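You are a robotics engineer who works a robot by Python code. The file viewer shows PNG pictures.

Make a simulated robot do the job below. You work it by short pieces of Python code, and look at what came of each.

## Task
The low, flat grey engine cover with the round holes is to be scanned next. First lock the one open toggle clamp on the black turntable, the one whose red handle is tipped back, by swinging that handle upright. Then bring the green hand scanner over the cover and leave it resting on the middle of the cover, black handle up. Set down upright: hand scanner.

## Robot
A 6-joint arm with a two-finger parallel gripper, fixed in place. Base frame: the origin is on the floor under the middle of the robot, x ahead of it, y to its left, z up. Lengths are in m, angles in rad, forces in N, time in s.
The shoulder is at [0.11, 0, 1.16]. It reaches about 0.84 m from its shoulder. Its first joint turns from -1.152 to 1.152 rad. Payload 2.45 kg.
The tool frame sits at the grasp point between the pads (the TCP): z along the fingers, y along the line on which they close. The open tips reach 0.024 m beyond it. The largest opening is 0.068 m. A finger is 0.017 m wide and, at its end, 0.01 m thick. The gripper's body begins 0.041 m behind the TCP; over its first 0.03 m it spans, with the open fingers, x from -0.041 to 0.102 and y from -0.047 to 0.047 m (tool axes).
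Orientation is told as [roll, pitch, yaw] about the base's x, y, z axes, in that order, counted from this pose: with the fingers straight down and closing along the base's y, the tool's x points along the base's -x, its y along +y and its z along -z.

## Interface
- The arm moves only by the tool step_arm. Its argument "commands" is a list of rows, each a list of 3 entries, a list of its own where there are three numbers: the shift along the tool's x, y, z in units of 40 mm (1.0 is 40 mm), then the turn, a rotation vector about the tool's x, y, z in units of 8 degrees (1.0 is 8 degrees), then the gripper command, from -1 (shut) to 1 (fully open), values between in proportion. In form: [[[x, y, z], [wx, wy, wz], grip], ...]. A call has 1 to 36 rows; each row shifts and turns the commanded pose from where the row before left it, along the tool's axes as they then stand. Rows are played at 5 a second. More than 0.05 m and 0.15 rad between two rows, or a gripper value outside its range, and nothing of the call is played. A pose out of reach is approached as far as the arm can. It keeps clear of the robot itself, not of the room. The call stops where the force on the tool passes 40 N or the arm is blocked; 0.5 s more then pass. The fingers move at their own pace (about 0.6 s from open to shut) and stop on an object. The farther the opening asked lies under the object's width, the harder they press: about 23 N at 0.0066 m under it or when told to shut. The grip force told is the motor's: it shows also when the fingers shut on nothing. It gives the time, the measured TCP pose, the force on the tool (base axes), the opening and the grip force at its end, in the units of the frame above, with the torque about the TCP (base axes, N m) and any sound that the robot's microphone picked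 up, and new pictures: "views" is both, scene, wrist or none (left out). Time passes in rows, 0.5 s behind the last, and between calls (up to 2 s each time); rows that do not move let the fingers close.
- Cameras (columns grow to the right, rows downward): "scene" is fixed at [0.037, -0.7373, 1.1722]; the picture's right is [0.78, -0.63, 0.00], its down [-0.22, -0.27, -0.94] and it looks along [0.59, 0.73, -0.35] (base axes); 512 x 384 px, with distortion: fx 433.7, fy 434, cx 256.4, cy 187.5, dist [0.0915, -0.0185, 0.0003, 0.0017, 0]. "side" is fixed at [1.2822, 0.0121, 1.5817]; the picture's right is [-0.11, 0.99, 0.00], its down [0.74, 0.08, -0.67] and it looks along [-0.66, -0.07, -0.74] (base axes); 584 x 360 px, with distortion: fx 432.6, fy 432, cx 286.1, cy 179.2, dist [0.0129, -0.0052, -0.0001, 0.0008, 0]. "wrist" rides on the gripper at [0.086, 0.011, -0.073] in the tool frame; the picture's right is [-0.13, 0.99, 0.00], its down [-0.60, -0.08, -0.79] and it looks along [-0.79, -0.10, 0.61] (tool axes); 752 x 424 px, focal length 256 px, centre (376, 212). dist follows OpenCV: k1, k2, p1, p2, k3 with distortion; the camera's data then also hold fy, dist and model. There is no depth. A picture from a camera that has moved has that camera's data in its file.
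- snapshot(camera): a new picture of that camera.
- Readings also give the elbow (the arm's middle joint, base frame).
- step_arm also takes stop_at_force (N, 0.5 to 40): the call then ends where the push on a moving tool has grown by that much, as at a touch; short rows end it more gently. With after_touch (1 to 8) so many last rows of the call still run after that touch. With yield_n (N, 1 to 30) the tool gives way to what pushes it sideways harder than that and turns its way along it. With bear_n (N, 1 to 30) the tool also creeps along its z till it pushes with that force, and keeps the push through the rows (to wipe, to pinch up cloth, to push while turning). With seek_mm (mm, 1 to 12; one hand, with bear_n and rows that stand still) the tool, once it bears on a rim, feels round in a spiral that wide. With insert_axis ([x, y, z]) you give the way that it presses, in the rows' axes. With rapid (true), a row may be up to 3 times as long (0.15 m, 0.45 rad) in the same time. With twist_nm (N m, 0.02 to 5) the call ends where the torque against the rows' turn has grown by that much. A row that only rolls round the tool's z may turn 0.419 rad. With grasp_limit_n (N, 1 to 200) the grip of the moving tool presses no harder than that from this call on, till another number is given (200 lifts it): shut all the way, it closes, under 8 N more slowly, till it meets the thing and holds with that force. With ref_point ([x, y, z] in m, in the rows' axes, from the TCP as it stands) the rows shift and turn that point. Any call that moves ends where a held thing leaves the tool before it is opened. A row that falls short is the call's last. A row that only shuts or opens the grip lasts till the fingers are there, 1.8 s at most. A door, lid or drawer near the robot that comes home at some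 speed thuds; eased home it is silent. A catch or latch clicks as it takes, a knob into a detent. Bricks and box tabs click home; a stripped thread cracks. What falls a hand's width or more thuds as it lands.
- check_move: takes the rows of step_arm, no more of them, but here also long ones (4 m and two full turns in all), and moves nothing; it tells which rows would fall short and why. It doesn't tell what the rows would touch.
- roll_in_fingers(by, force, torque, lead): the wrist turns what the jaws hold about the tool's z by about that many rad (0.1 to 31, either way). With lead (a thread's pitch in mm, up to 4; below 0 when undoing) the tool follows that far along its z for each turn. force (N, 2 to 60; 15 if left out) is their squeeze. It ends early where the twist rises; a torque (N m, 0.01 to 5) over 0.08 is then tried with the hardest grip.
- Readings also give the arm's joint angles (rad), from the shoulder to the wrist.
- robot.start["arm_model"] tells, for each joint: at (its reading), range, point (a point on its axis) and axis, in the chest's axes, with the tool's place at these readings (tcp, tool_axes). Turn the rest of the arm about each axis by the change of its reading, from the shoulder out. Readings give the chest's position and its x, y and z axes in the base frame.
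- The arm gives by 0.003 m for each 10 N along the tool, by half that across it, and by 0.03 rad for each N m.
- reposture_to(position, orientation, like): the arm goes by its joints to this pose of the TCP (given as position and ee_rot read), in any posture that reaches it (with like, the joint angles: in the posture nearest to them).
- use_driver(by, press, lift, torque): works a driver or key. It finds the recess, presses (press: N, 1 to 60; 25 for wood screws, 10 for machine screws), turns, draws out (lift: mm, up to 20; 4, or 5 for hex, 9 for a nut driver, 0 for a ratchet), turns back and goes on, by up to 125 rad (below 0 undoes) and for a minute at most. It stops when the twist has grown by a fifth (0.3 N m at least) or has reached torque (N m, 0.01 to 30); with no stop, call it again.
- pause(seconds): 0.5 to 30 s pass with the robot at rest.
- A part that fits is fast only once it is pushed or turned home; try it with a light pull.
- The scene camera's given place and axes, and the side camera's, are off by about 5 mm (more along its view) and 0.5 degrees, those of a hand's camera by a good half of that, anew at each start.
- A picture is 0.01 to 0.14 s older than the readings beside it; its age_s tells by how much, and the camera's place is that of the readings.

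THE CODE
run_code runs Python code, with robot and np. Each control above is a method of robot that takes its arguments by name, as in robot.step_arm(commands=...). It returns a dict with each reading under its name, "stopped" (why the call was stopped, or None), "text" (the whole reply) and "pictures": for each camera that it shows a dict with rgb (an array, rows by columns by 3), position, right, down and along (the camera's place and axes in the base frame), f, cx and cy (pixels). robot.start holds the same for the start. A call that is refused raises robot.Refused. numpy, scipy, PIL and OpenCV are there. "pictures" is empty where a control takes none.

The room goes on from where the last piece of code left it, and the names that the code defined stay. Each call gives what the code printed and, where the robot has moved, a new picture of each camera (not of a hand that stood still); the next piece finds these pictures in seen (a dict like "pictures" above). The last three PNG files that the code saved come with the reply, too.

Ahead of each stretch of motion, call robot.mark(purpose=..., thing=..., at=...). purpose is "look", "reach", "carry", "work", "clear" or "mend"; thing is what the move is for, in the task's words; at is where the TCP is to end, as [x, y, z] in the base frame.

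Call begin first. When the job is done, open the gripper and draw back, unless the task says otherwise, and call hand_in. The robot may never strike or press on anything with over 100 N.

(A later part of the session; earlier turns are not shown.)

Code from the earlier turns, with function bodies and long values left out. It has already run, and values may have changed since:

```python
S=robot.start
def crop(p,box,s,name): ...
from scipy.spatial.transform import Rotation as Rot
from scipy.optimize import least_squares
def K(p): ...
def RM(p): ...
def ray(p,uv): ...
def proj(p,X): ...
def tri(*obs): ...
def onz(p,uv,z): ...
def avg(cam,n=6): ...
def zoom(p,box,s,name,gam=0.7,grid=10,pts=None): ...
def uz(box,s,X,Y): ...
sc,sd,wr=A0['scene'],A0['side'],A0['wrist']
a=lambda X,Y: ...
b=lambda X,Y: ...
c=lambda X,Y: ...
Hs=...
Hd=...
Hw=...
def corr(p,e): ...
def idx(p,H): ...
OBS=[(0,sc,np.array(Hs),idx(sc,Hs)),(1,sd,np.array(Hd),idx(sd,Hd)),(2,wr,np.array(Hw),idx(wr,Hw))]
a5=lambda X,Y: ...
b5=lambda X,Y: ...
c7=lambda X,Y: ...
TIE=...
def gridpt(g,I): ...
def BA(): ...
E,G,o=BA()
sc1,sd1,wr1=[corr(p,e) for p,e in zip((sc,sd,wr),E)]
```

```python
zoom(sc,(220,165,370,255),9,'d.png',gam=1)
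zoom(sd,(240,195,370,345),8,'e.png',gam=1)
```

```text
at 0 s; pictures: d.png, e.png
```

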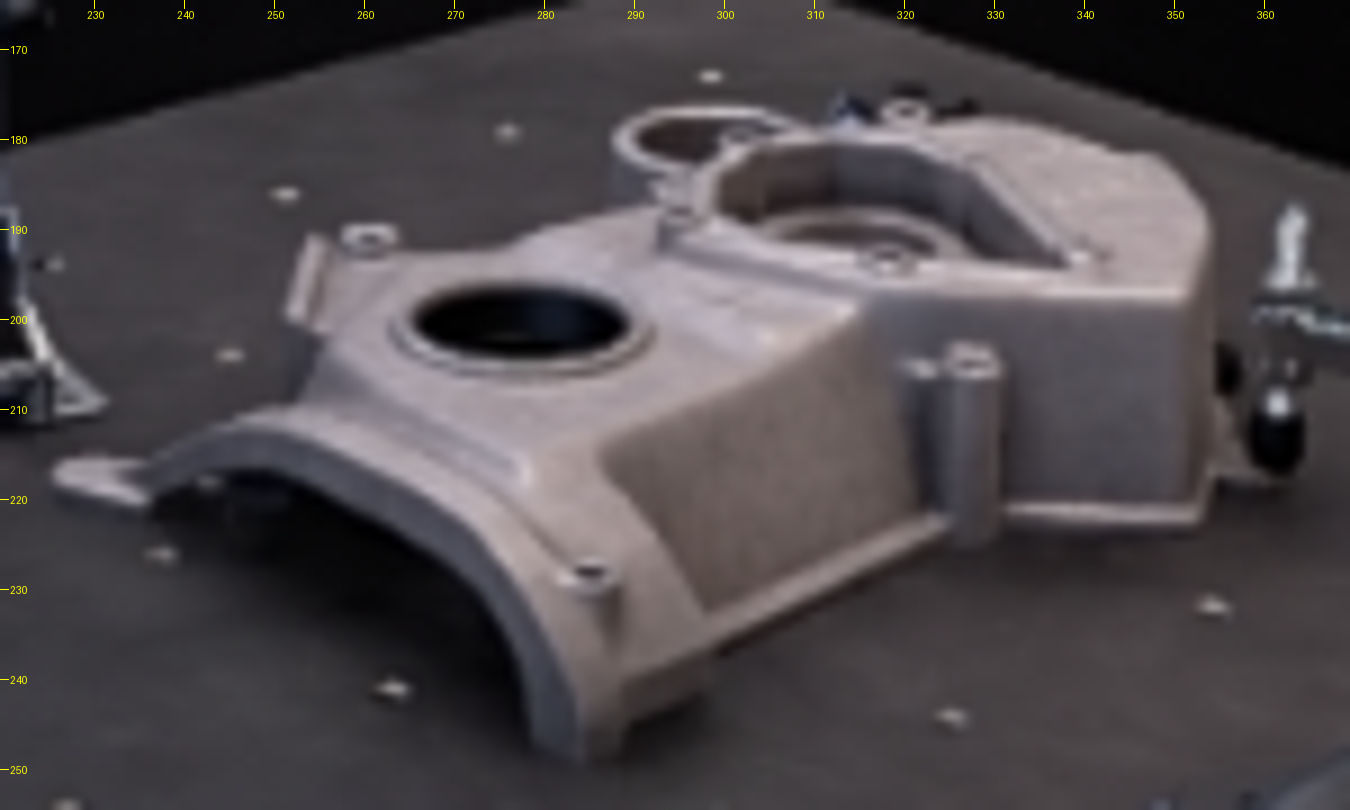

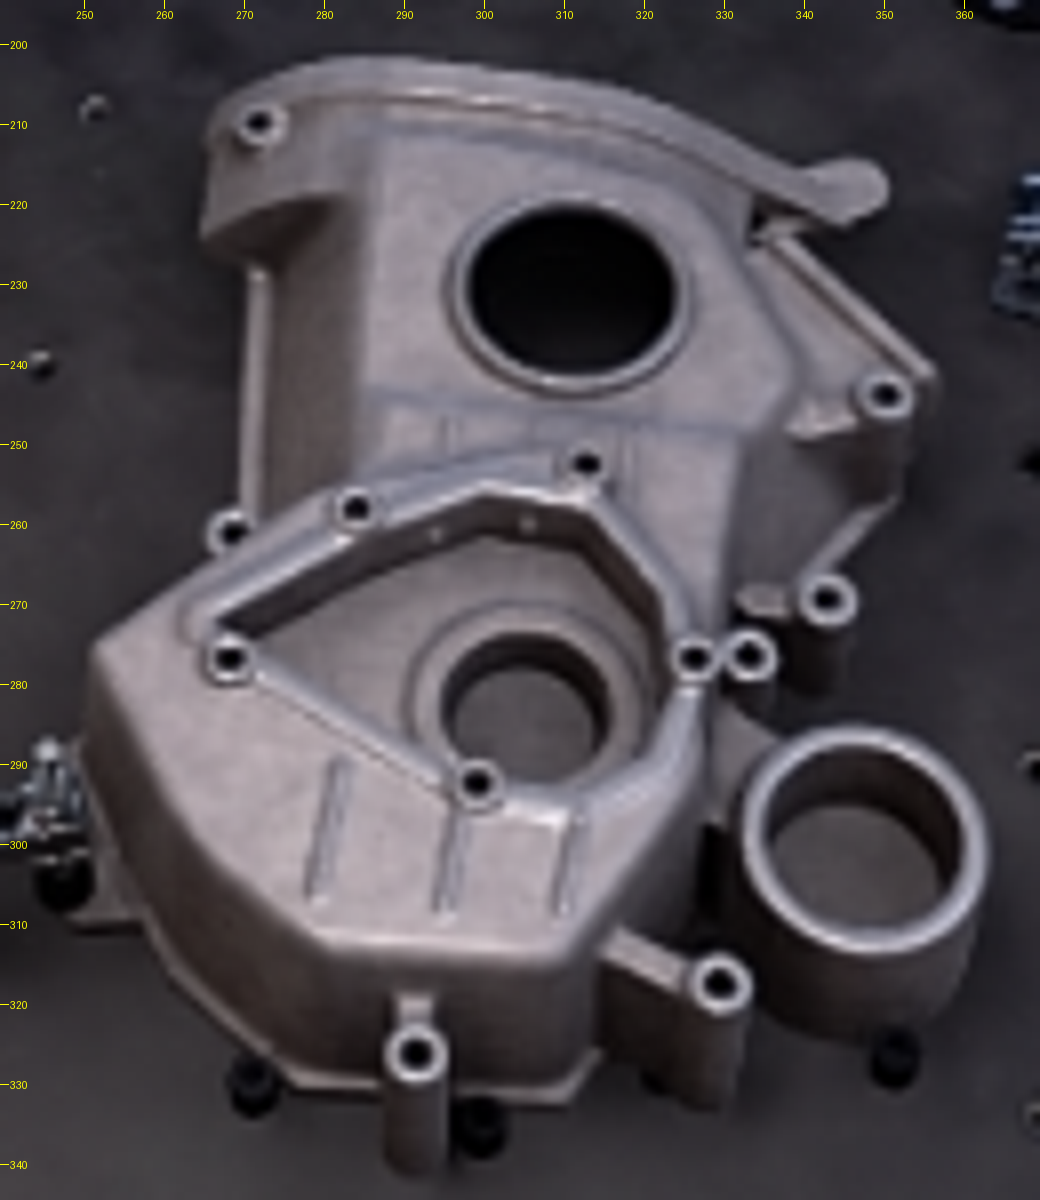

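```python
d=lambda X,Y:uz((220,165),9,X,Y); e=lambda X,Y:uz((240,195),8,X,Y)
for n,p,q in [('boss front',(678,217),(586,463)),('boss mid',(886,258),(356,508)),('boss -y',(1080,254),(230,658)),('hole',(521,321),(571,290)),('post',(970,356),(232,533)),('post+y',(369,238),(886,394)),('near boss',(589,572),(259,122)),('far post',(905,111),(415,1052)),('ring',(712,139),(864,838)),('corner',(1185,295),(95,648)),('tab',(75,470),(865,185))]:
    print(n,tri((sc1,d(*p)),(sd1,e(*q))))
for n,q,z in [('boss far',(477,782),.765),('boss +y',(694,657),.765),('far edge',(320,955),.76),('far edge',(560,965),.76),('arch',(400,58),.745),('arch',(600,90),.745),('step',(365,390),.753),('step',(740,438),.753),('-y flange',(70,930),.70),('+y',(938,385),.70),('ring out',(990,850),.75)]: print(n,onz(sd1,e(*q),z))
a8=lambda X,Y:uz((290,230),8,X,Y); b8=lambda X,Y:uz((130,135),8,X,Y); w7=lambda X,Y:uz((0,130),7,X,Y)
print('panel near +y',tri((sc1,a8(257,596)),(sd1,b8(464,171)),(wr1,w7(374,279))))
print('panel in +y',tri((sc1,a8(350,538)),(sd1,b8(444,231)),(wr1,w7(488,350))))
print('panel near -y',tri((sc1,a8(430,704)),(wr1,w7(243,298))))
print('far panel in -y',tri((sc1,a8(1022,359)),(sd1,b8(154,607))))
print('far panel in +y',tri((wr1,w7(1015,665)),(sd1,b8(345,622))))
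for q in [(527,642)]: print(onz(sc1,a8(*q),.745))
for q in [(112,715),(311,733)]: print(onz(sd1,b8(*q),.745))
print('pod near',tri((sc1,a8(220,705)),(sd1,b8(427,80)),(wr1,w7(128,188))))
print('pod far',tri((sc1,a8(1068,183)),(sd1,b8(182,810)),(wr1,w7(1112,782))))
AM=S['arm_model']; CH=np.array(S['chest position'])
def fk(q):
    R=np.eye(3);t=np.zeros(3)
    for i in range(7):
        ax=np.array(AM['axis'][i]); 
        if not ax.any(): continue
        Ri=Rot.from_rotvec(ax/np.linalg.norm(ax)*(q[i]-AM['at'][i])).as_matrix(); p=np.array(AM['point'][i])
        t=t+R@(p-Ri@p); R=R@Ri
    return CH+R@np.array(AM['tcp'])+t, R@np.array(AM['tool_axes']).T
def ik(p,R,q0):
    def r(q):
        P_,R_=fk(q); return np.r_[P_-p,0.2*Rot.from_matrix(R_.T@R).as_rotvec(),1e-4*(q-q0)]
    o=least_squares(r,np.array(q0,float)); return o.x,np.linalg.norm(o.fun[:6])
R0=np.diag([-1.,1,-1])
def Rof(e): return Rot.from_euler('xyz',e).as_matrix()@R0
print(fk(S['joint angles']),Rof(S['ee_rot']))
```

```text
boss front (array([0.76  , 0.017 , 0.7672]), [[-0.1, -0.0], [-0.1, 0.1]])
boss mid (array([ 0.7816, -0.044 ,  0.7679]), [[0.0, 0.0], [0.0, -0.0]])
boss -y (array([ 0.8295, -0.072 ,  0.7658]), [[0.0, 0.0], [0.0, -0.0]])
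hole (array([0.6938, 0.0088, 0.7549]), [[-0.0, -0.0], [-0.0, 0.0]])
post (array([ 0.7814, -0.0778,  0.7494]), [[0.4, 0.1], [0.3, -0.2]])
post+y (array([0.7142, 0.1007, 0.7468]), [[-0.1, -0.0], [-0.1, 0.1]])
near boss (array([ 0.6287, -0.0916,  0.7368]), [[0.0, 0.0], [0.0, -0.0]])
far post (array([0.9014, 0.0146, 0.757 ]), [[12.7, 3.8], [15.0, -10.7]])
ring (array([0.8519, 0.0971, 0.7471]), [[0.2, 0.1], [0.2, -0.2]])
corner (array([ 0.8302, -0.1081,  0.7648]), [[-0.1, -0.0], [-0.1, 0.1]])
tab (array([0.6056, 0.0984, 0.7031]), [[0.2, 0.1], [0.1, -0.1]])
boss far [ 0.8572 -0.0041  0.765 ]
boss +y [0.815  0.0495 0.765 ]
far edge [ 0.9058 -0.0389  0.76  ]
far edge [0.9017 0.0207 0.76  ]
arch [ 0.6051 -0.0504  0.745 ]
arch [0.6107 0.0122 0.745 ]
step [ 0.7336 -0.0469  0.753 ]
step [0.7376 0.0596 0.753 ]
-y flange [ 0.8789 -0.1103  0.7   ]
+y [0.6771 0.1214 0.7   ]
ring out [0.8535 0.1286 0.75  ]
panel near +y (array([ 0.4785, -0.3438,  0.7474]), [[0.0, -0.5], [-0.2, 0.1], [-0.0, -0.5]])
panel in +y (array([ 0.5069, -0.3427,  0.7475]), [[0.1, -0.3], [-0.1, -0.0], [0.0, -0.3]])
panel near -y (array([ 0.4796, -0.3876,  0.7475]), [[0.3, -0.4], [-0.1, -0.4]])
far panel in -y (array([ 0.6726, -0.3879,  0.7473]), [[-0.2, -0.0], [-0.1, 0.0]])
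far panel in +y (array([ 0.6714, -0.3286,  0.7474]), [[0.1, -0.0], [-0.1, -0.1]])
[ 0.5105 -0.385   0.745 ]
[ 0.7116 -0.388   0.745 ]
[ 0.7114 -0.3275  0.745 ]
pod near (array([ 0.4415, -0.3665,  0.7515]), [[-1.2, 0.1], [-0.3, 0.4], [-0.4, 0.5]])
pod far (array([ 0.7455, -0.3541,  0.7505]), [[0.2, 0.1], [0.1, -0.1], [0.1, 0.0]])
(array([0.3054, 0.3065, 1.042 ]), array([[-1.    ,  0.001 , -0.0008],
       [ 0.0011,  1.    , -0.0013],
       [ 0.0008, -0.0013, -1.    ]])) [[-1.     0.002 -0.003]
 [ 0.002  1.    -0.002]
 [ 0.003 -0.002 -1.   ]]
at 0 s; pictures: none, as the robot has not moved
```

```python
ang=np.radians(11.9); U=np.array([np.sin(ang),np.cos(ang),0]); N=np.array([np.cos(ang),-np.sin(ang),0]); Z=np.array([0,0,1.])
F0=np.array([0.6182,0.1433,0])
def onplane(p,uv,P0,n):
    o,d=ray(p,uv); return o+d*((P0-o)@n)/(d@n)
def uzc(X): return np.array([(X-F0)@U,(X-F0)@N,X[2]])
for n,uv in [('tip',(374.5,207)),('redbase',(356.5,198)),('mid',(365,202.3)),('spindle end',(341.7,227.3)),('bar top',(328,228)),('bar low',(335,198))]: print(n,uzc(onplane(wr1,uv,F0,N)))
for n,uv in [('pivot?',(325.3,178)),('edge0',(323,179.5)),('edge1',(339,188))]: print(n,uzc(onplane(wr1,uv,F0-0.011*N,N)))
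# red masks
def redpts(p,box):
    r=p['rgb'].astype(float); m=(r[...,0]>1.7*r[...,1]+8)&(r[...,0]>45)
    y,x=np.nonzero(m[box[1]:box[3],box[0]:box[2]]); return np.c_[x+box[0],y+box[1]].astype(float)
ms=[(sc1,redpts(sc1,(195,160,220,190))),(sd1,redpts(sd1,(395,205,430,230))),(wr1,redpts(wr1,(350,188,385,215)))]
Cr=tri(*[(p,m.mean(0)) for p,m in ms]); print(Cr,uzc(Cr[0]))
Q=np.array([uzc(onplane(wr1,uv,F0,N)) for uv in ms[2][1]])[:,[0,2]]; w,v=np.linalg.eigh(np.cov(Q.T)); print(v[:,1],np.sqrt(12*w))
mc=[(sc1,redpts(sc1,(370,160,400,195))),(sd1,redpts(sd1,(210,270,235,300)))]
print('closed red centre',tri(*[(p,m.mean(0)) for p,m in mc]))
for p,uv in [(sc1,(371,225)),(sc1,(389.5,229.7)),(sd1,(212.5,327)),(sd1,(233.5,323))]: print(onz(p,uv,G[2]+.002))
def Rclamp(t,s=1):
    t=np.radians(t); z=-(np.cos(t)*Z+np.sin(t)*U); x=s*(np.cos(t)*U-np.sin(t)*Z); return np.c_[x,np.cross(z,x),z]
PIV=F0+0.011*U+0.713*Z
def Hp(th,r): th=np.radians(th); return PIV+r*(np.cos(th)*Z+np.sin(th)*U)
for s in (1,-1):
  for t0 in (5,10,15):
    q=np.array([-.4,1.2,0,1,0,1,2.2 if s>0 else -.9])
    for th in (60,40,20,0,-4):
        q,er=ik(Hp(th,.108),Rclamp(t0+th-60,s),q); print(s,t0,th,q.round(2),round(er,4))
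```

```text
tip [0.1188 0.     0.779 ]
redbase [ 0.0798 -0.      0.7562]
mid [ 0.0984 -0.      0.7672]
spindle end [ 0.0537 -0.      0.8337]
bar top [ 0.0272 -0.      0.8365]
bar low [0.0338 0.     0.7589]
pivot? [ 0.0087 -0.011   0.7114]
edge0 [ 0.0042 -0.011   0.7164]
edge1 [ 0.0412 -0.011   0.7394]
(array([0.6382, 0.2399, 0.767 ]), [[0.1, 0.1], [-0.2, -0.2], [0.4, 0.0]]) [ 0.0986 -0.0004  0.767 ]
[-0.7934 -0.6088] [0.0223 0.0455]
closed red centre (array([ 0.8844, -0.1562,  0.8157]), [[-0.0, -0.0], [-0.0, 0.0]])
[ 0.8565 -0.1539  0.6992]
[ 0.8698 -0.1971  0.6992]
[ 0.9223 -0.1787  0.6992]
[ 0.9089 -0.1367  0.6992]
1 5 60 [-0.46  1.52  0.    0.78 -0.09  0.9   2.29] 0.0
1 5 40 [-0.33  1.29  0.    1.19  0.43  0.56  1.76] 0.0
1 5 20 [-0.18  1.22  0.    1.39  1.17  0.61  0.94] 0.0
1 5 0 [-0.03  1.28 -0.    1.43  1.49  0.93  0.53] 0.0
1 5 -4 [ 0.    1.31 -0.    1.42  1.51  1.    0.49] 0.0
1 10 60 [-0.48  1.57 -0.    0.67 -0.16  1.02  2.35] 0.0
1 10 40 [-0.36  1.3  -0.    1.15  0.26  0.61  1.93] 0.0
1 10 20 [-0.21  1.21 -0.    1.38  1.02  0.57  1.1 ] 0.0
1 10 0 [-0.05  1.25 -0.    1.44  1.43  0.85  0.59] 0.0
1 10 -4 [-0.02  1.28 -0.    1.44  1.47  0.92  0.53] 0.0
1 15 60 [-0.49  1.64 -0.    0.53 -0.22  1.15  2.38] 0.0
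1 15 40 [-0.38  1.32 -0.    1.1   0.12  0.67  2.07] 0.0
1 15 20 [-0.23  1.2  -0.    1.36  0.84  0.54  1.28] 0.0
1 15 0 [-0.07  1.23 -0.    1.46  1.36  0.77  0.66] 0.0
1 15 -4 [-0.03  1.24 -0.    1.46  1.41  0.84  0.59] 0.0
-1 5 60 [-0.46  1.52  0.    0.78 -0.09  0.9  -0.85] 0.0
-1 5 40 [-0.33  1.29  0.    1.19  0.43  0.56 -1.38] 0.0
-1 5 20 [-0.18  1.22  0.    1.39  1.17  0.61 -2.2 ] 0.0
-1 5 0 [-0.03  1.28  0.    1.43  1.49  0.93 -2.61] 0.0
-1 5 -4 [ 0.    1.31  0.    1.42  1.51  1.   -2.65] 0.0
-1 10 60 [-0.48  1.57 -0.    0.67 -0.16  1.01 -0.8 ] 0.0
-1 10 40 [-0.36  1.3  -0.    1.15  0.26  0.61 -1.21] 0.0
-1 10 20 [-0.21  1.21 -0.    1.38  1.02  0.57 -2.04] 0.0
-1 10 0 [-0.05  1.25 -0.    1.44  1.43  0.85 -2.55] 0.0
-1 10 -4 [-0.02  1.28 -0.    1.44  1.47  0.92 -2.61] 0.0
-1 15 60 [-0.49  1.64  0.    0.53 -0.22  1.15 -0.76] 0.0
-1 15 40 [-0.38  1.32  0.    1.1   0.12  0.67 -1.07] 0.0
-1 15 20 [-0.23  1.2  -0.    1.36  0.84  0.54 -1.86] 0.0
-1 15 0 [-0.07  1.23 -0.    1.46  1.36  0.77 -2.48] 0.0
-1 15 -4 [-0.03  1.24  0.    1.46  1.41  0.84 -2.55] 0.0
at 0 s; pictures: none, as the robot has not moved
```

```python
PIV=F0+0.0095*U+0.7115*Z
last=S
def cur(): return np.array(last['position'],float),Rof(last['ee_rot'])
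def gw(w): return float(np.clip(2*w/0.068-1,-1,1))
def rows_of(poses,start=None):
    p,R=start or cur(); out=[]
    for p2,R2,g in poses:
        out.append([(R.T@(p2-p)/0.04).tolist(),(Rot.from_matrix(R.T@R2).as_rotvec()/np.radians(8)).tolist(),float(g)]); p,R=p2,R2
    return out
def slerp(Ra,Rb,s): return Ra@Rot.from_rotvec(s*Rot.from_matrix(Ra.T@Rb).as_rotvec()).as_matrix()
def ease(n,k=3):
    v=np.minimum(np.minimum(np.arange(n)+.6,n-np.arange(n)-.4)/k,1); return np.cumsum(v)/v.sum()
def bez(C,s):
    C=[np.array(c,float) for c in C]
    while len(C)>1: C=[(1-s)*x+s*y for x,y in zip(C,C[1:])]
    return C[0]
def lim(rows): return max(np.linalg.norm(r[0]) for r in rows)*.04,max(np.linalg.norm(r[1]) for r in rows)*np.radians(8)
def go(rows,**kw):
    global last
    last=robot.step_arm(commands=rows,**kw); print(last['text']); return last
TH0=58.1; RG=0.108; T0=10
Rg=Rclamp(T0); Pg=Hp(TH0,RG); Ppre=Pg-0.065*Rg[:,2]
p,R=cur()
C=[p,p+(Ppre-p)*[.4,.4,.1],Ppre+[-.05,.015,.11],Ppre]
poses=[(bez(C,s),slerp(R,Rg,min(1,s/.92)),1+(gw(.046)-1)*s) for s in ease(17)]
rows=rows_of(poses); print(lim(rows),Pg,Ppre)
q=np.array(S['joint angles'])
for P_,R_,g in poses: q,er=ik(P_,R_,q)
print(q,er)
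ck=robot.check_move(commands=rows+rows_of([(Pg,Rg,gw(.046))],poses[-1][:2])); print(ck['text'])
```

```text
(np.float64(0.030775624114299915), np.float64(0.136459972530503)) [0.6391 0.2423 0.7686] [0.6414 0.2534 0.8326]
[-0.4859  1.3877 -0.      0.8275 -0.1551  1.0438  2.3503] 3.060300799255245e-08
every row is in reach
at 0 s; pictures: scene, wrist, side
```

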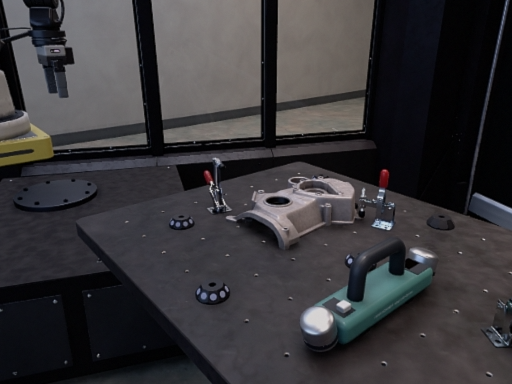

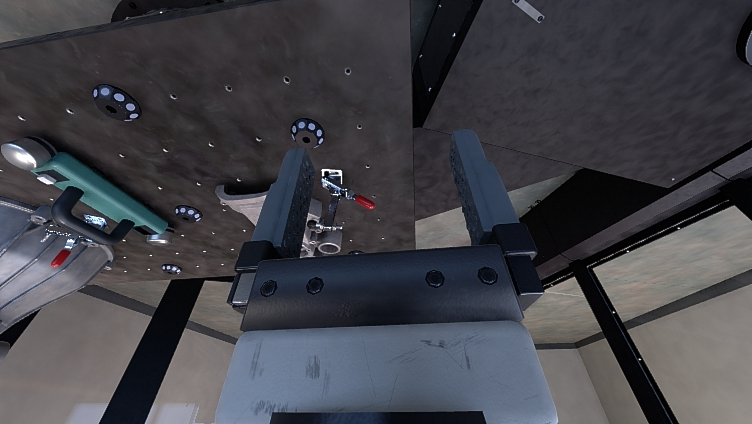

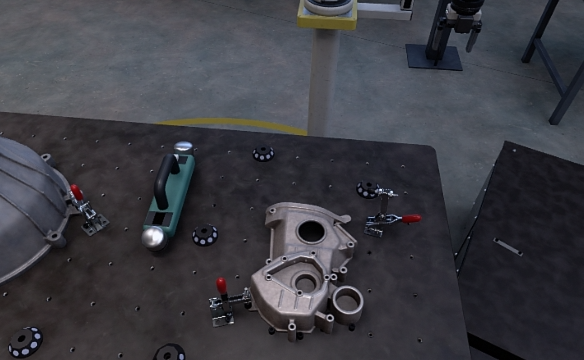

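```python
robot.mark(purpose="reach",thing="red handle of the open toggle clamp",at=Pg.tolist())
go(rows)
print(cur()[0]-Ppre,Rot.from_matrix(cur()[1].T@Rg).as_rotvec())
w2r=avg('wrist',3); w2=corr(w2r,E[2])
I=np.array([[i,j] for i in range(0,7) for j in range(-6,3)])
zoom(w2,(150,0,600,300),3,'a.png',grid=20,pts=np.vstack([gridpt(G,I),[Hp(TH0,r) for r in (0,.083,.105,.127)]]))
```

```text
clock: 3.8
position: [0.6437, 0.2545, 0.8321]
ee_rot: [-0.001, -0.171, -1.778]
wrist_force: [0.2, -0.2, 0.4]
moment: [0.02, 0.0, 0.02]
grip_width: 0.0447
grasp_force: 0.1
joint angles: [-0.485, 1.395, 0.0, 0.812, -0.152, 1.051, 2.346]
elbow: [0.3884, 0.1461, 1.1862]
joints allow a turn about the tool's z of: [0.524, -5.236]
chest position: [0.1099, -0.0006, 1.1606]
chest axes: [[1.0, 0.0, 0.0], [0.0, 1.0, 0.0], [0.0, 0.0, 1.0]]
[ 0.0023  0.0011 -0.0005] [-0.0009 -0.0035  0.0005]
at 4 s; pictures: scene, wrist, side, a.png
```

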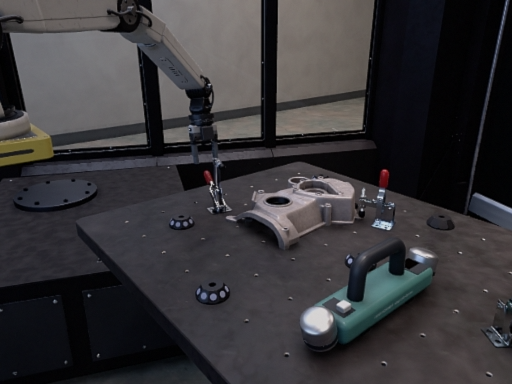

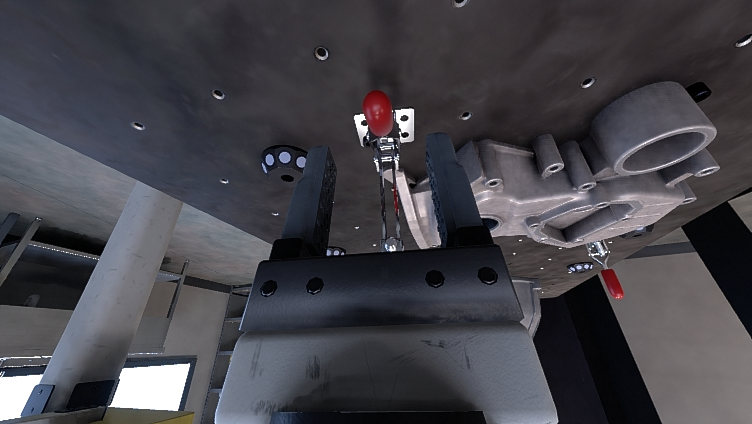

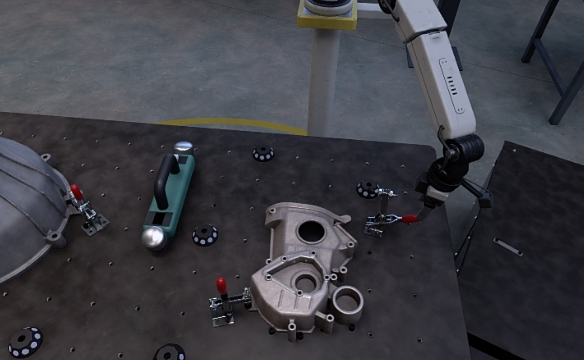

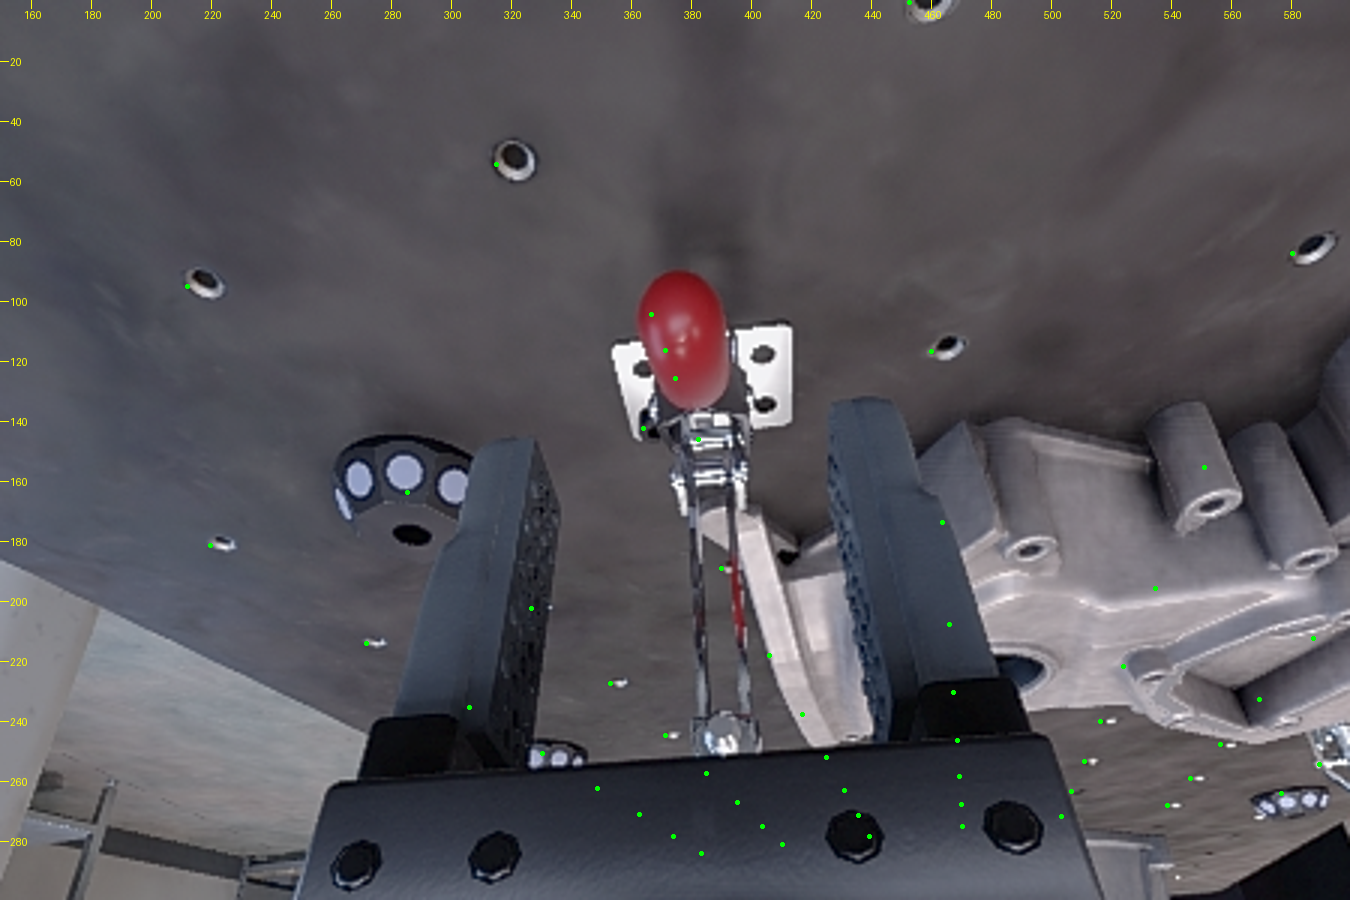

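```python
f3=lambda X,Y:uz((150,0),3,X,Y)
Hw2=[f3(*q) for q in [(516,160),(205,283),(947,348),(1313,247),(221,543),(375,642),(619,682),(672,735),(1109,720),(1090,761),(1197,778),(1228,745),(1173,805)]]+[(137.7,125.8)]
OBS.append((2,w2r,np.array(Hw2),idx(w2,Hw2)))
TIE[1].append((2,w2r,f3(411,534)))
G0=G.copy();E0=E.copy()
E,G,o=BA(); print(E,G,np.std(o.fun),np.sqrt(np.diag(np.linalg.inv(o.jac.T@o.jac)))[18:])
sc1,sd1,wr1=[corr(p,e) for p,e in zip((sc,sd,wr),E)]; w2=corr(w2r,E[2])
m2=redpts(w2,(355,85,400,137))
Cr=tri((sc1,ms[0][1].mean(0)),(sd1,ms[1][1].mean(0)),(wr1,ms[2][1].mean(0)),(w2,f3(686,345))); print(Cr,uzc(Cr[0]))
for p,uv in [(wr1,(321.3,168.5)),(wr1,(341.5,169.5)),(sd1,(363.3,233)),(sd1,(381,236.7)),(w2,f3(611,346)),(w2,f3(792,322)),(w2,f3(792,424)),(w2,f3(634,441))]: X=onz(p,uv,G[2]+.002); print(X,uzc(X))
p,R=cur()
for uv in [f3(531,438),f3(830,402)]:
    print('finger tip',R.T@(onplane(w2,uv,p+R[:,2]*.024,R[:,2])-p))
print('spindle',tri((sd1,(397.5,194.6)),(wr1,(341.7,227.3)),(w2,f3(725,738))))
print('red in tool',R.T@(Cr[0]-p))
```

```text
[[-0.      0.0047 -0.0012  0.004   0.0037 -0.0024]
 [-0.0016  0.0008 -0.0002 -0.0019 -0.0021  0.0021]
 [-0.0022  0.0034  0.0024  0.0038 -0.0044 -0.0071]] [ 0.4008  0.0476  0.6975 -0.0025] 0.4750408490841933 [0.0005 0.0004 0.0032 0.0023]
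(array([0.6402, 0.2372, 0.7672]), [[0.1, 0.1], [-0.2, -0.2], [0.4, -0.0], [0.3, 0.2]]) [0.0964 0.0022 0.7672]
[0.5935 0.1462 0.6995] [-0.0022 -0.0248  0.6995]
[0.6025 0.1894 0.6995] [ 0.0419 -0.0249  0.6995]
[0.6483 0.1348 0.6995] [-0.0021  0.0312  0.6995]
[0.6545 0.1778 0.6995] [0.0412 0.0284 0.6995]
[0.6008 0.1875 0.6995] [ 0.0397 -0.0261  0.6995]
[0.656  0.1764 0.6995] [0.0402 0.0302 0.6995]
[0.6469 0.1329 0.6995] [-0.0042  0.0303  0.6995]
[0.5913 0.145  0.6995] [-0.0039 -0.0267  0.6995]
finger tip [ 0.0077 -0.0235  0.024 ]
finger tip [0.008  0.0232 0.024 ]
spindle (array([0.6312, 0.1932, 0.8347]), [[-0.0, -0.1], [-0.1, 0.3], [-0.4, -0.8]])
red in tool [-0.0063  0.0002  0.0669]
at 4 s; pictures: none, as the robot has not moved
```

```python
F0=F0+np.array([.002,-.0029,0]); PIV=F0+0.0095*U+0.7117*Z
Pg=Hp(TH0,RG); p,R=cur()
poses=[(p+(Pg-p)*s,slerp(R,Rg,s),gw(.046)) for s in ease(6,2)]+[(Pg,Rg,-1)]
go(rows_of(poses)); print(cur()[0]-Pg)
s_=avg('scene',3); d_=avg('side',3)
zoom(s_,(170,120,270,230),8,'a.png'); zoom(d_,(335,160,475,260),7,'b.png')
```

```text
clock: 6.1
position: [0.6391, 0.2385, 0.77]
ee_rot: [0.002, -0.175, -1.781]
wrist_force: [3.6, 0.1, 0.1]
moment: [0.06, 0.09, -0.03]
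grip_width: 0.0157
grasp_force: 22.8
joint angles: [-0.466, 1.536, 0.0, 0.731, -0.164, 0.988, 2.344]
elbow: [0.3956, 0.1392, 1.1427]
joints allow a turn about the tool's z of: [0.524, -5.236]
chest position: [0.11, -0.0006, 1.1606]
chest axes: [[1.0, 0.0, 0.0], [0.0, 1.0, 0.0], [0.0, 0.0, 1.0]]
[-0.002  -0.0009  0.0012]
at 6 s; pictures: scene, wrist, side, a.png, b.png
```

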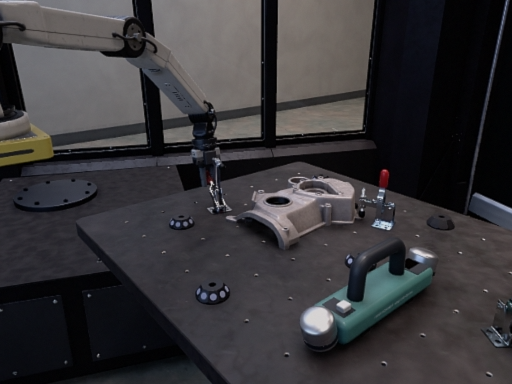

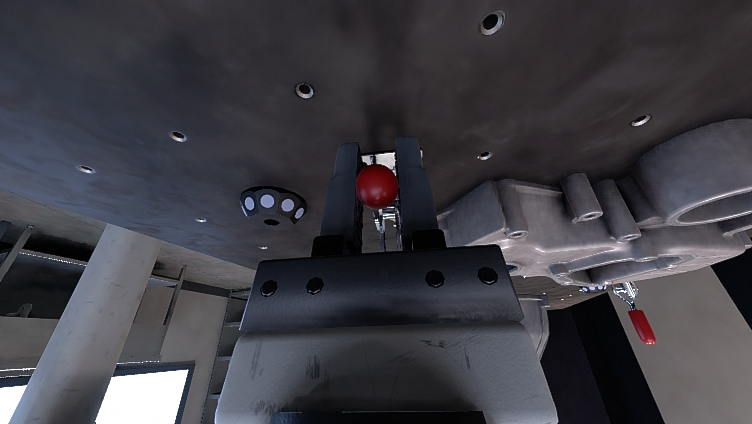

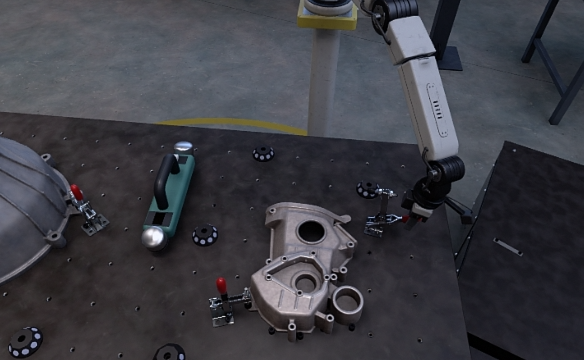

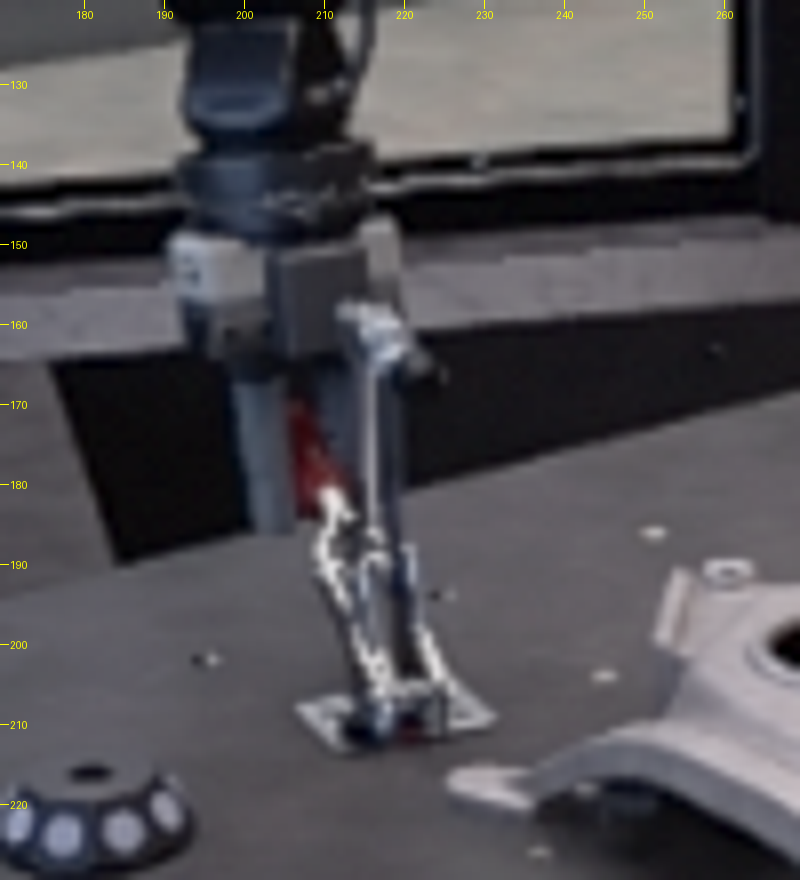

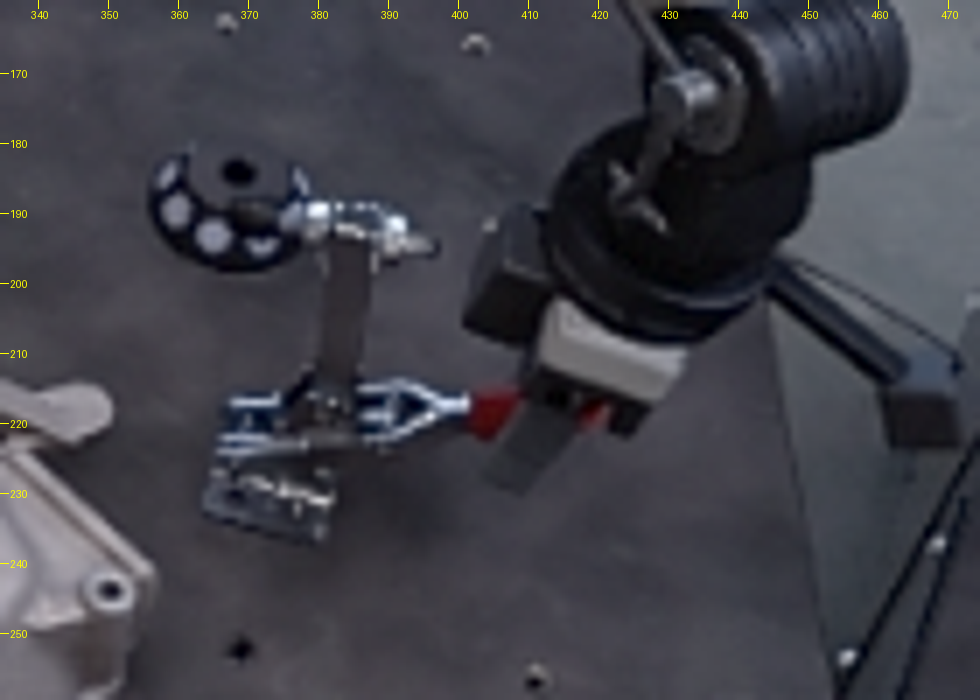

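```python
robot.mark(purpose="work",thing="red handle of the toggle clamp",at=Hp(0,RG).tolist())
ths=[56.5,53,48,42.5,37,31.5,26,21,16.5,12.5,9.5,7,5,3.3,1.9,0.8,0]
poses=[(Hp(t,RG),Rclamp(T0+t-TH0),-1) for t in ths]
rows=rows_of(poses); print(lim(rows))
go(rows); p,R=cur(); print(p-Hp(0,RG),uzc(p))
s_=avg('scene',3); d_=avg('side',3)
zoom(s_,(185,130,285,235),8,'a.png'); zoom(d_,(310,150,430,260),8,'b.png')
```

```text
(np.float64(0.010363275760610304), np.float64(0.09599310885968819))
clock: 10.0
position: [0.6203, 0.1516, 0.8191]
ee_rot: [0.0, 0.846, -1.782]
wrist_force: [-6.4, 1.2, 2.8]
moment: [0.14, 0.03, -0.16]
grip_width: 0.0158
grasp_force: 22.7
joint angles: [-0.047, 1.248, 0.0, 1.447, 1.414, 0.824, 0.606]
elbow: [0.4188, 0.0142, 1.2328]
joints allow a turn about the tool's z of: [2.269, -3.491]
chest position: [0.1098, -0.0007, 1.1606]
chest axes: [[1.0, -0.0001, 0.0001], [0.0001, 1.0, 0.0001], [-0.0001, -0.0001, 1.0]]
heard: click
[-0.0019  0.0019 -0.0006] [ 0.011  -0.0022  0.8191]
at 10 s; pictures: scene, wrist, side, a.png, b.png
```

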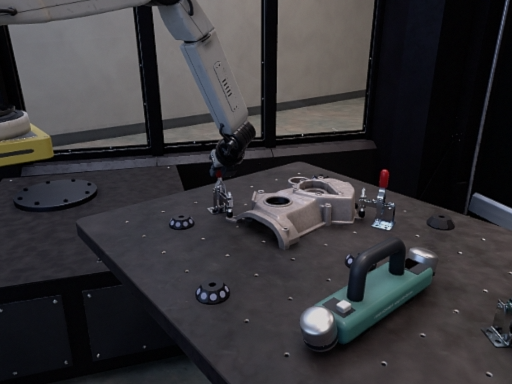

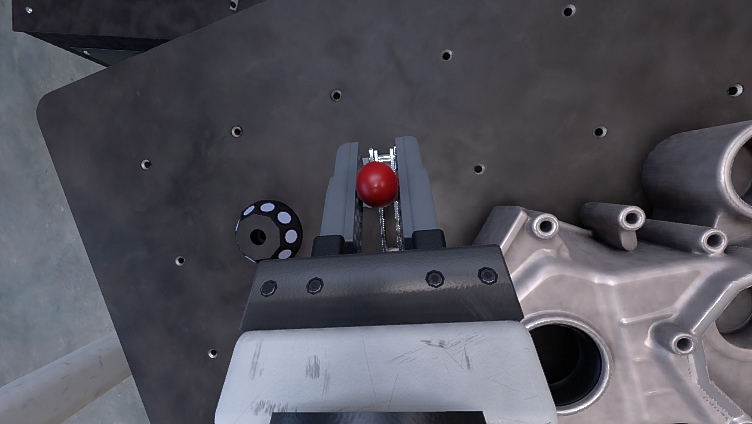

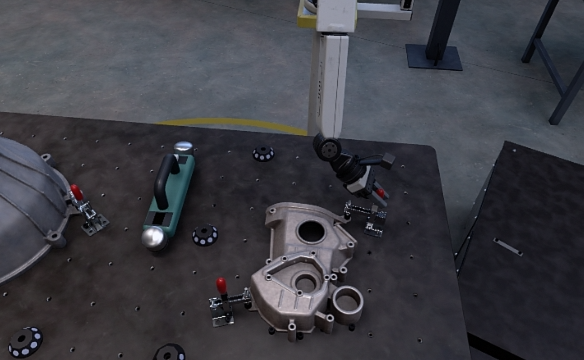

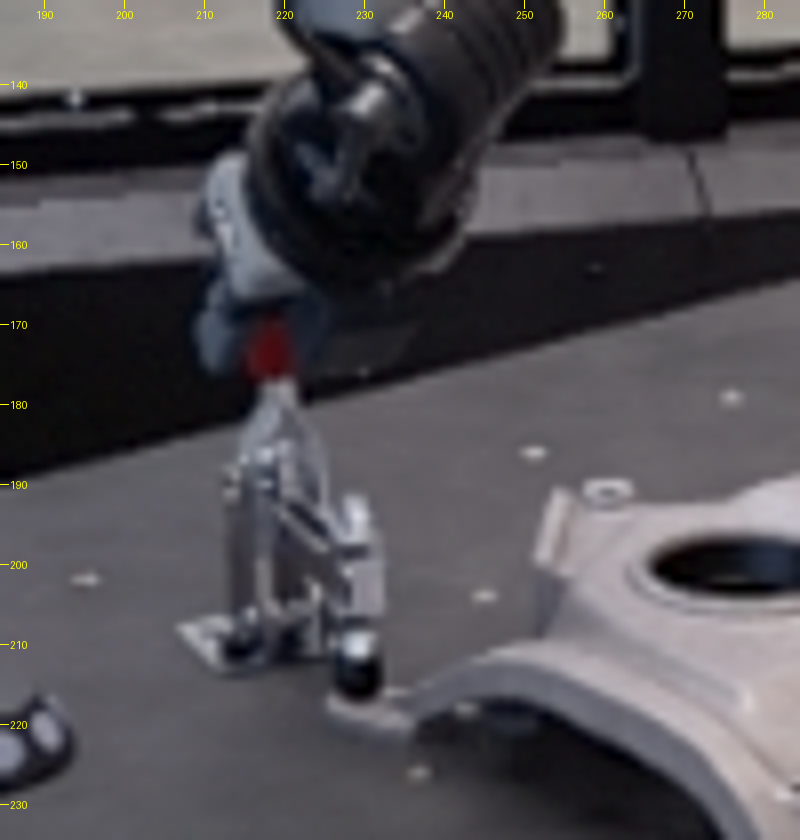

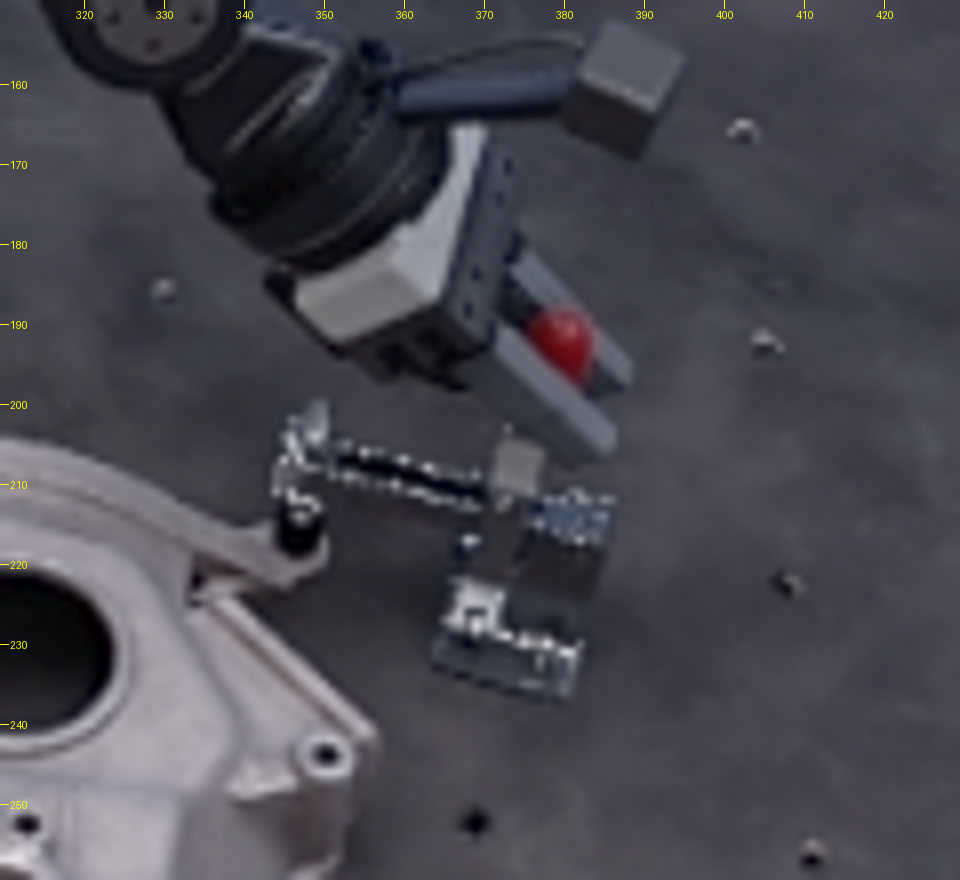

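```python
w3r=avg('wrist',3); w3=corr(w3r,E[2]); sc2=corr(s_,E[0]); sd2=corr(d_,E[1])
m3=redpts(w3,(350,155,405,215)); print(m3.min(0),m3.max(0))
cen=(m3.min(0)+m3.max(0))/2
X=tri((w3,cen),(sd2,(379.5,192.0))); print(X,uzc(X[0]))
print('neck',uzc(onplane(sd2,(374.2,207.5),F0+0.007*N,N)),'pivot',uzc(onplane(sd2,(369,224.5),F0+0.012*N,N)))
# scanner geometry with the refined cameras
pa=tri((sc1,a8(257,596)),(sd1,b8(464,171)),(wr1,w7(374,279)))[0]; pb=tri((sc1,a8(430,704)),(wr1,w7(243,298)))[0]
zt=(pa[2]+pb[2])/2
pc=onz(sd1,b8(112,715),zt); pd=onz(sd1,b8(311,733),zt)
n_=(pa+pb)/2; f_=(pc+pd)/2; SC=(n_+f_)/2; ya=np.arctan2(*(f_-n_)[[1,0]]); print(n_,f_,SC,np.degrees(ya))
AX=np.array([np.cos(ya),np.sin(ya),0]); AY=np.cross(Z,AX)
for nm,p_,uv in [('post near',sc1,a8(522,540)),('post far',sc1,a8(852,335)),('bar',sc1,a8(735,175)),('bar top',sc1,a8(710,118)),('bar bot',sc1,a8(762,228)),('bar w',wr1,w7(615,700)),('post near w',wr1,w7(525,425)),('post far w',wr1,w7(898,648))]:
    X=onplane(p_,uv,SC,AY); print(nm,round((X-SC)@AX,4),round(X[2],4))
for uv in [w7(655,258),w7(730,305),w7(1025,520),w7(1075,555)]:
    X=onz(wr1,uv,G[2]); print('foot',round((X-SC)@AX,4),round((X-SC)@AY,4))
print('boss',tri((sc1,d(678,217)),(sd1,e(586,463)),(w3,(684.5,344.5))))
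bar=[SC*[1,1,0]+AX*t+Z*0.803 for t in np.linspace(-.05,.05,5)]
zoom(sd1,(130,135,210,260),8,'a.png',pts=bar); zoom(sc1,(290,230,450,360),6,'b.png',pts=bar); zoom(w3,(460,110,752,424),3,'c.png',gam=1,grid=20)
```

```text
[356. 161.] [398. 205.]
(array([0.6217, 0.1543, 0.8275]), [[-0.1, -0.8], [-0.1, -0.0]]) [ 0.0139 -0.0014  0.8275]
neck [0.0111 0.007  0.7792] pivot [0.0088 0.012  0.7169]
[ 0.4807 -0.3683  0.7478] [ 0.7148 -0.3595  0.7478] [ 0.5978 -0.3639  0.7478] 2.1705992509966454
post near -0.061 0.7461
post far 0.0573 0.7467
bar 0.0036 0.8066
bar top -0.0078 0.824
bar bot 0.0161 0.7894
bar w 0.002 0.8077
post near w -0.061 0.7497
post far w 0.0589 0.7488
foot -0.0762 0.0241
foot -0.0554 0.0269
foot 0.0545 0.0243
foot 0.0758 0.0246
boss (array([0.7621, 0.0136, 0.7684]), [[0.1, -0.3], [-0.3, -0.1], [-2.2, -1.9]])
at 10 s; pictures: a.png, b.png, c.png
```

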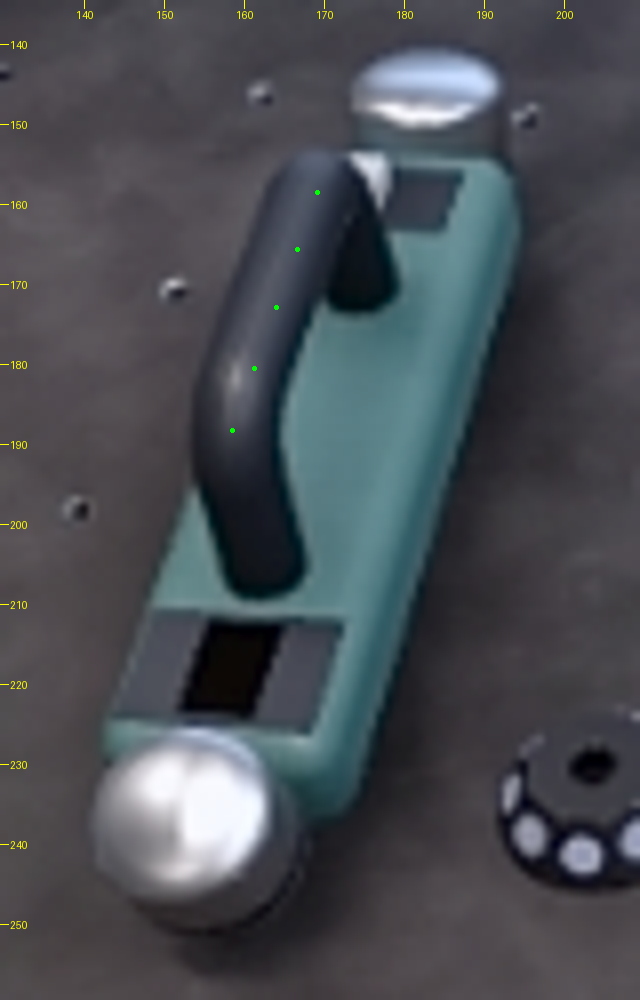

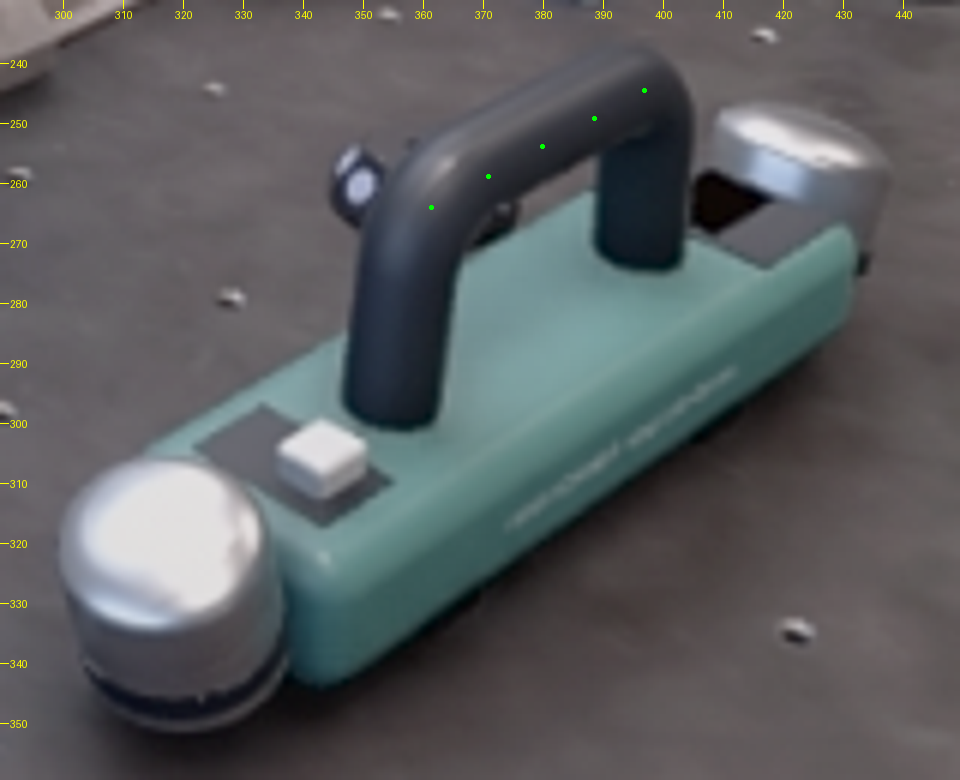

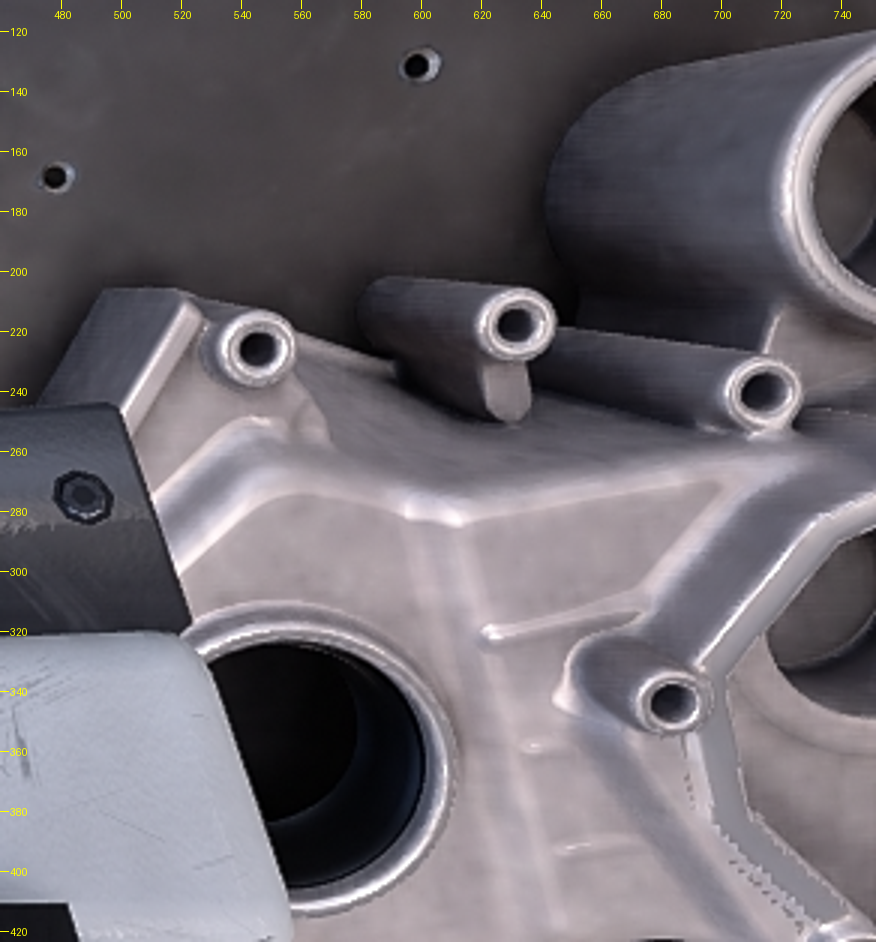

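```python
p,R=cur(); poses=[]
for k in range(1,5):
    Q=Rot.from_rotvec(N*np.radians(k*1.0)).as_matrix(); poses.append((PIV+Q@(p-PIV)-N*0.0002*k,Q@R,-1))
print(uzc(poses[-1][0]))
go(rows_of(poses),stop_at_force=7); print(uzc(cur()[0]),np.array(last['wrist_force'])@U)
```

```text
[ 0.0035 -0.003   0.8189]
clock: 11.1
position: [0.6202, 0.1515, 0.8191]
ee_rot: [0.0, 0.859, -1.78]
wrist_force: [-0.4, -0.9, -0.3]
moment: [0.18, -0.06, -0.08]
grip_width: 0.0159
grasp_force: 22.6
joint angles: [-0.044, 1.253, 0.0, 1.445, 1.422, 0.834, 0.595]
elbow: [0.4214, 0.0099, 1.2323]
joints allow a turn about the tool's z of: [2.269, -3.491]
chest position: [0.1099, -0.0006, 1.1606]
chest axes: [[1.0, 0.0, 0.0], [0.0, 1.0, 0.0], [0.0, 0.0, 1.0]]
stopped in row 3: the force on the tool changed by as much as was asked; the commanded pose now lies on the row's line, as far along as the tool got
[ 0.0109 -0.0023  0.8191] -0.9631397607502524
at 11 s; pictures: scene, wrist, side
```

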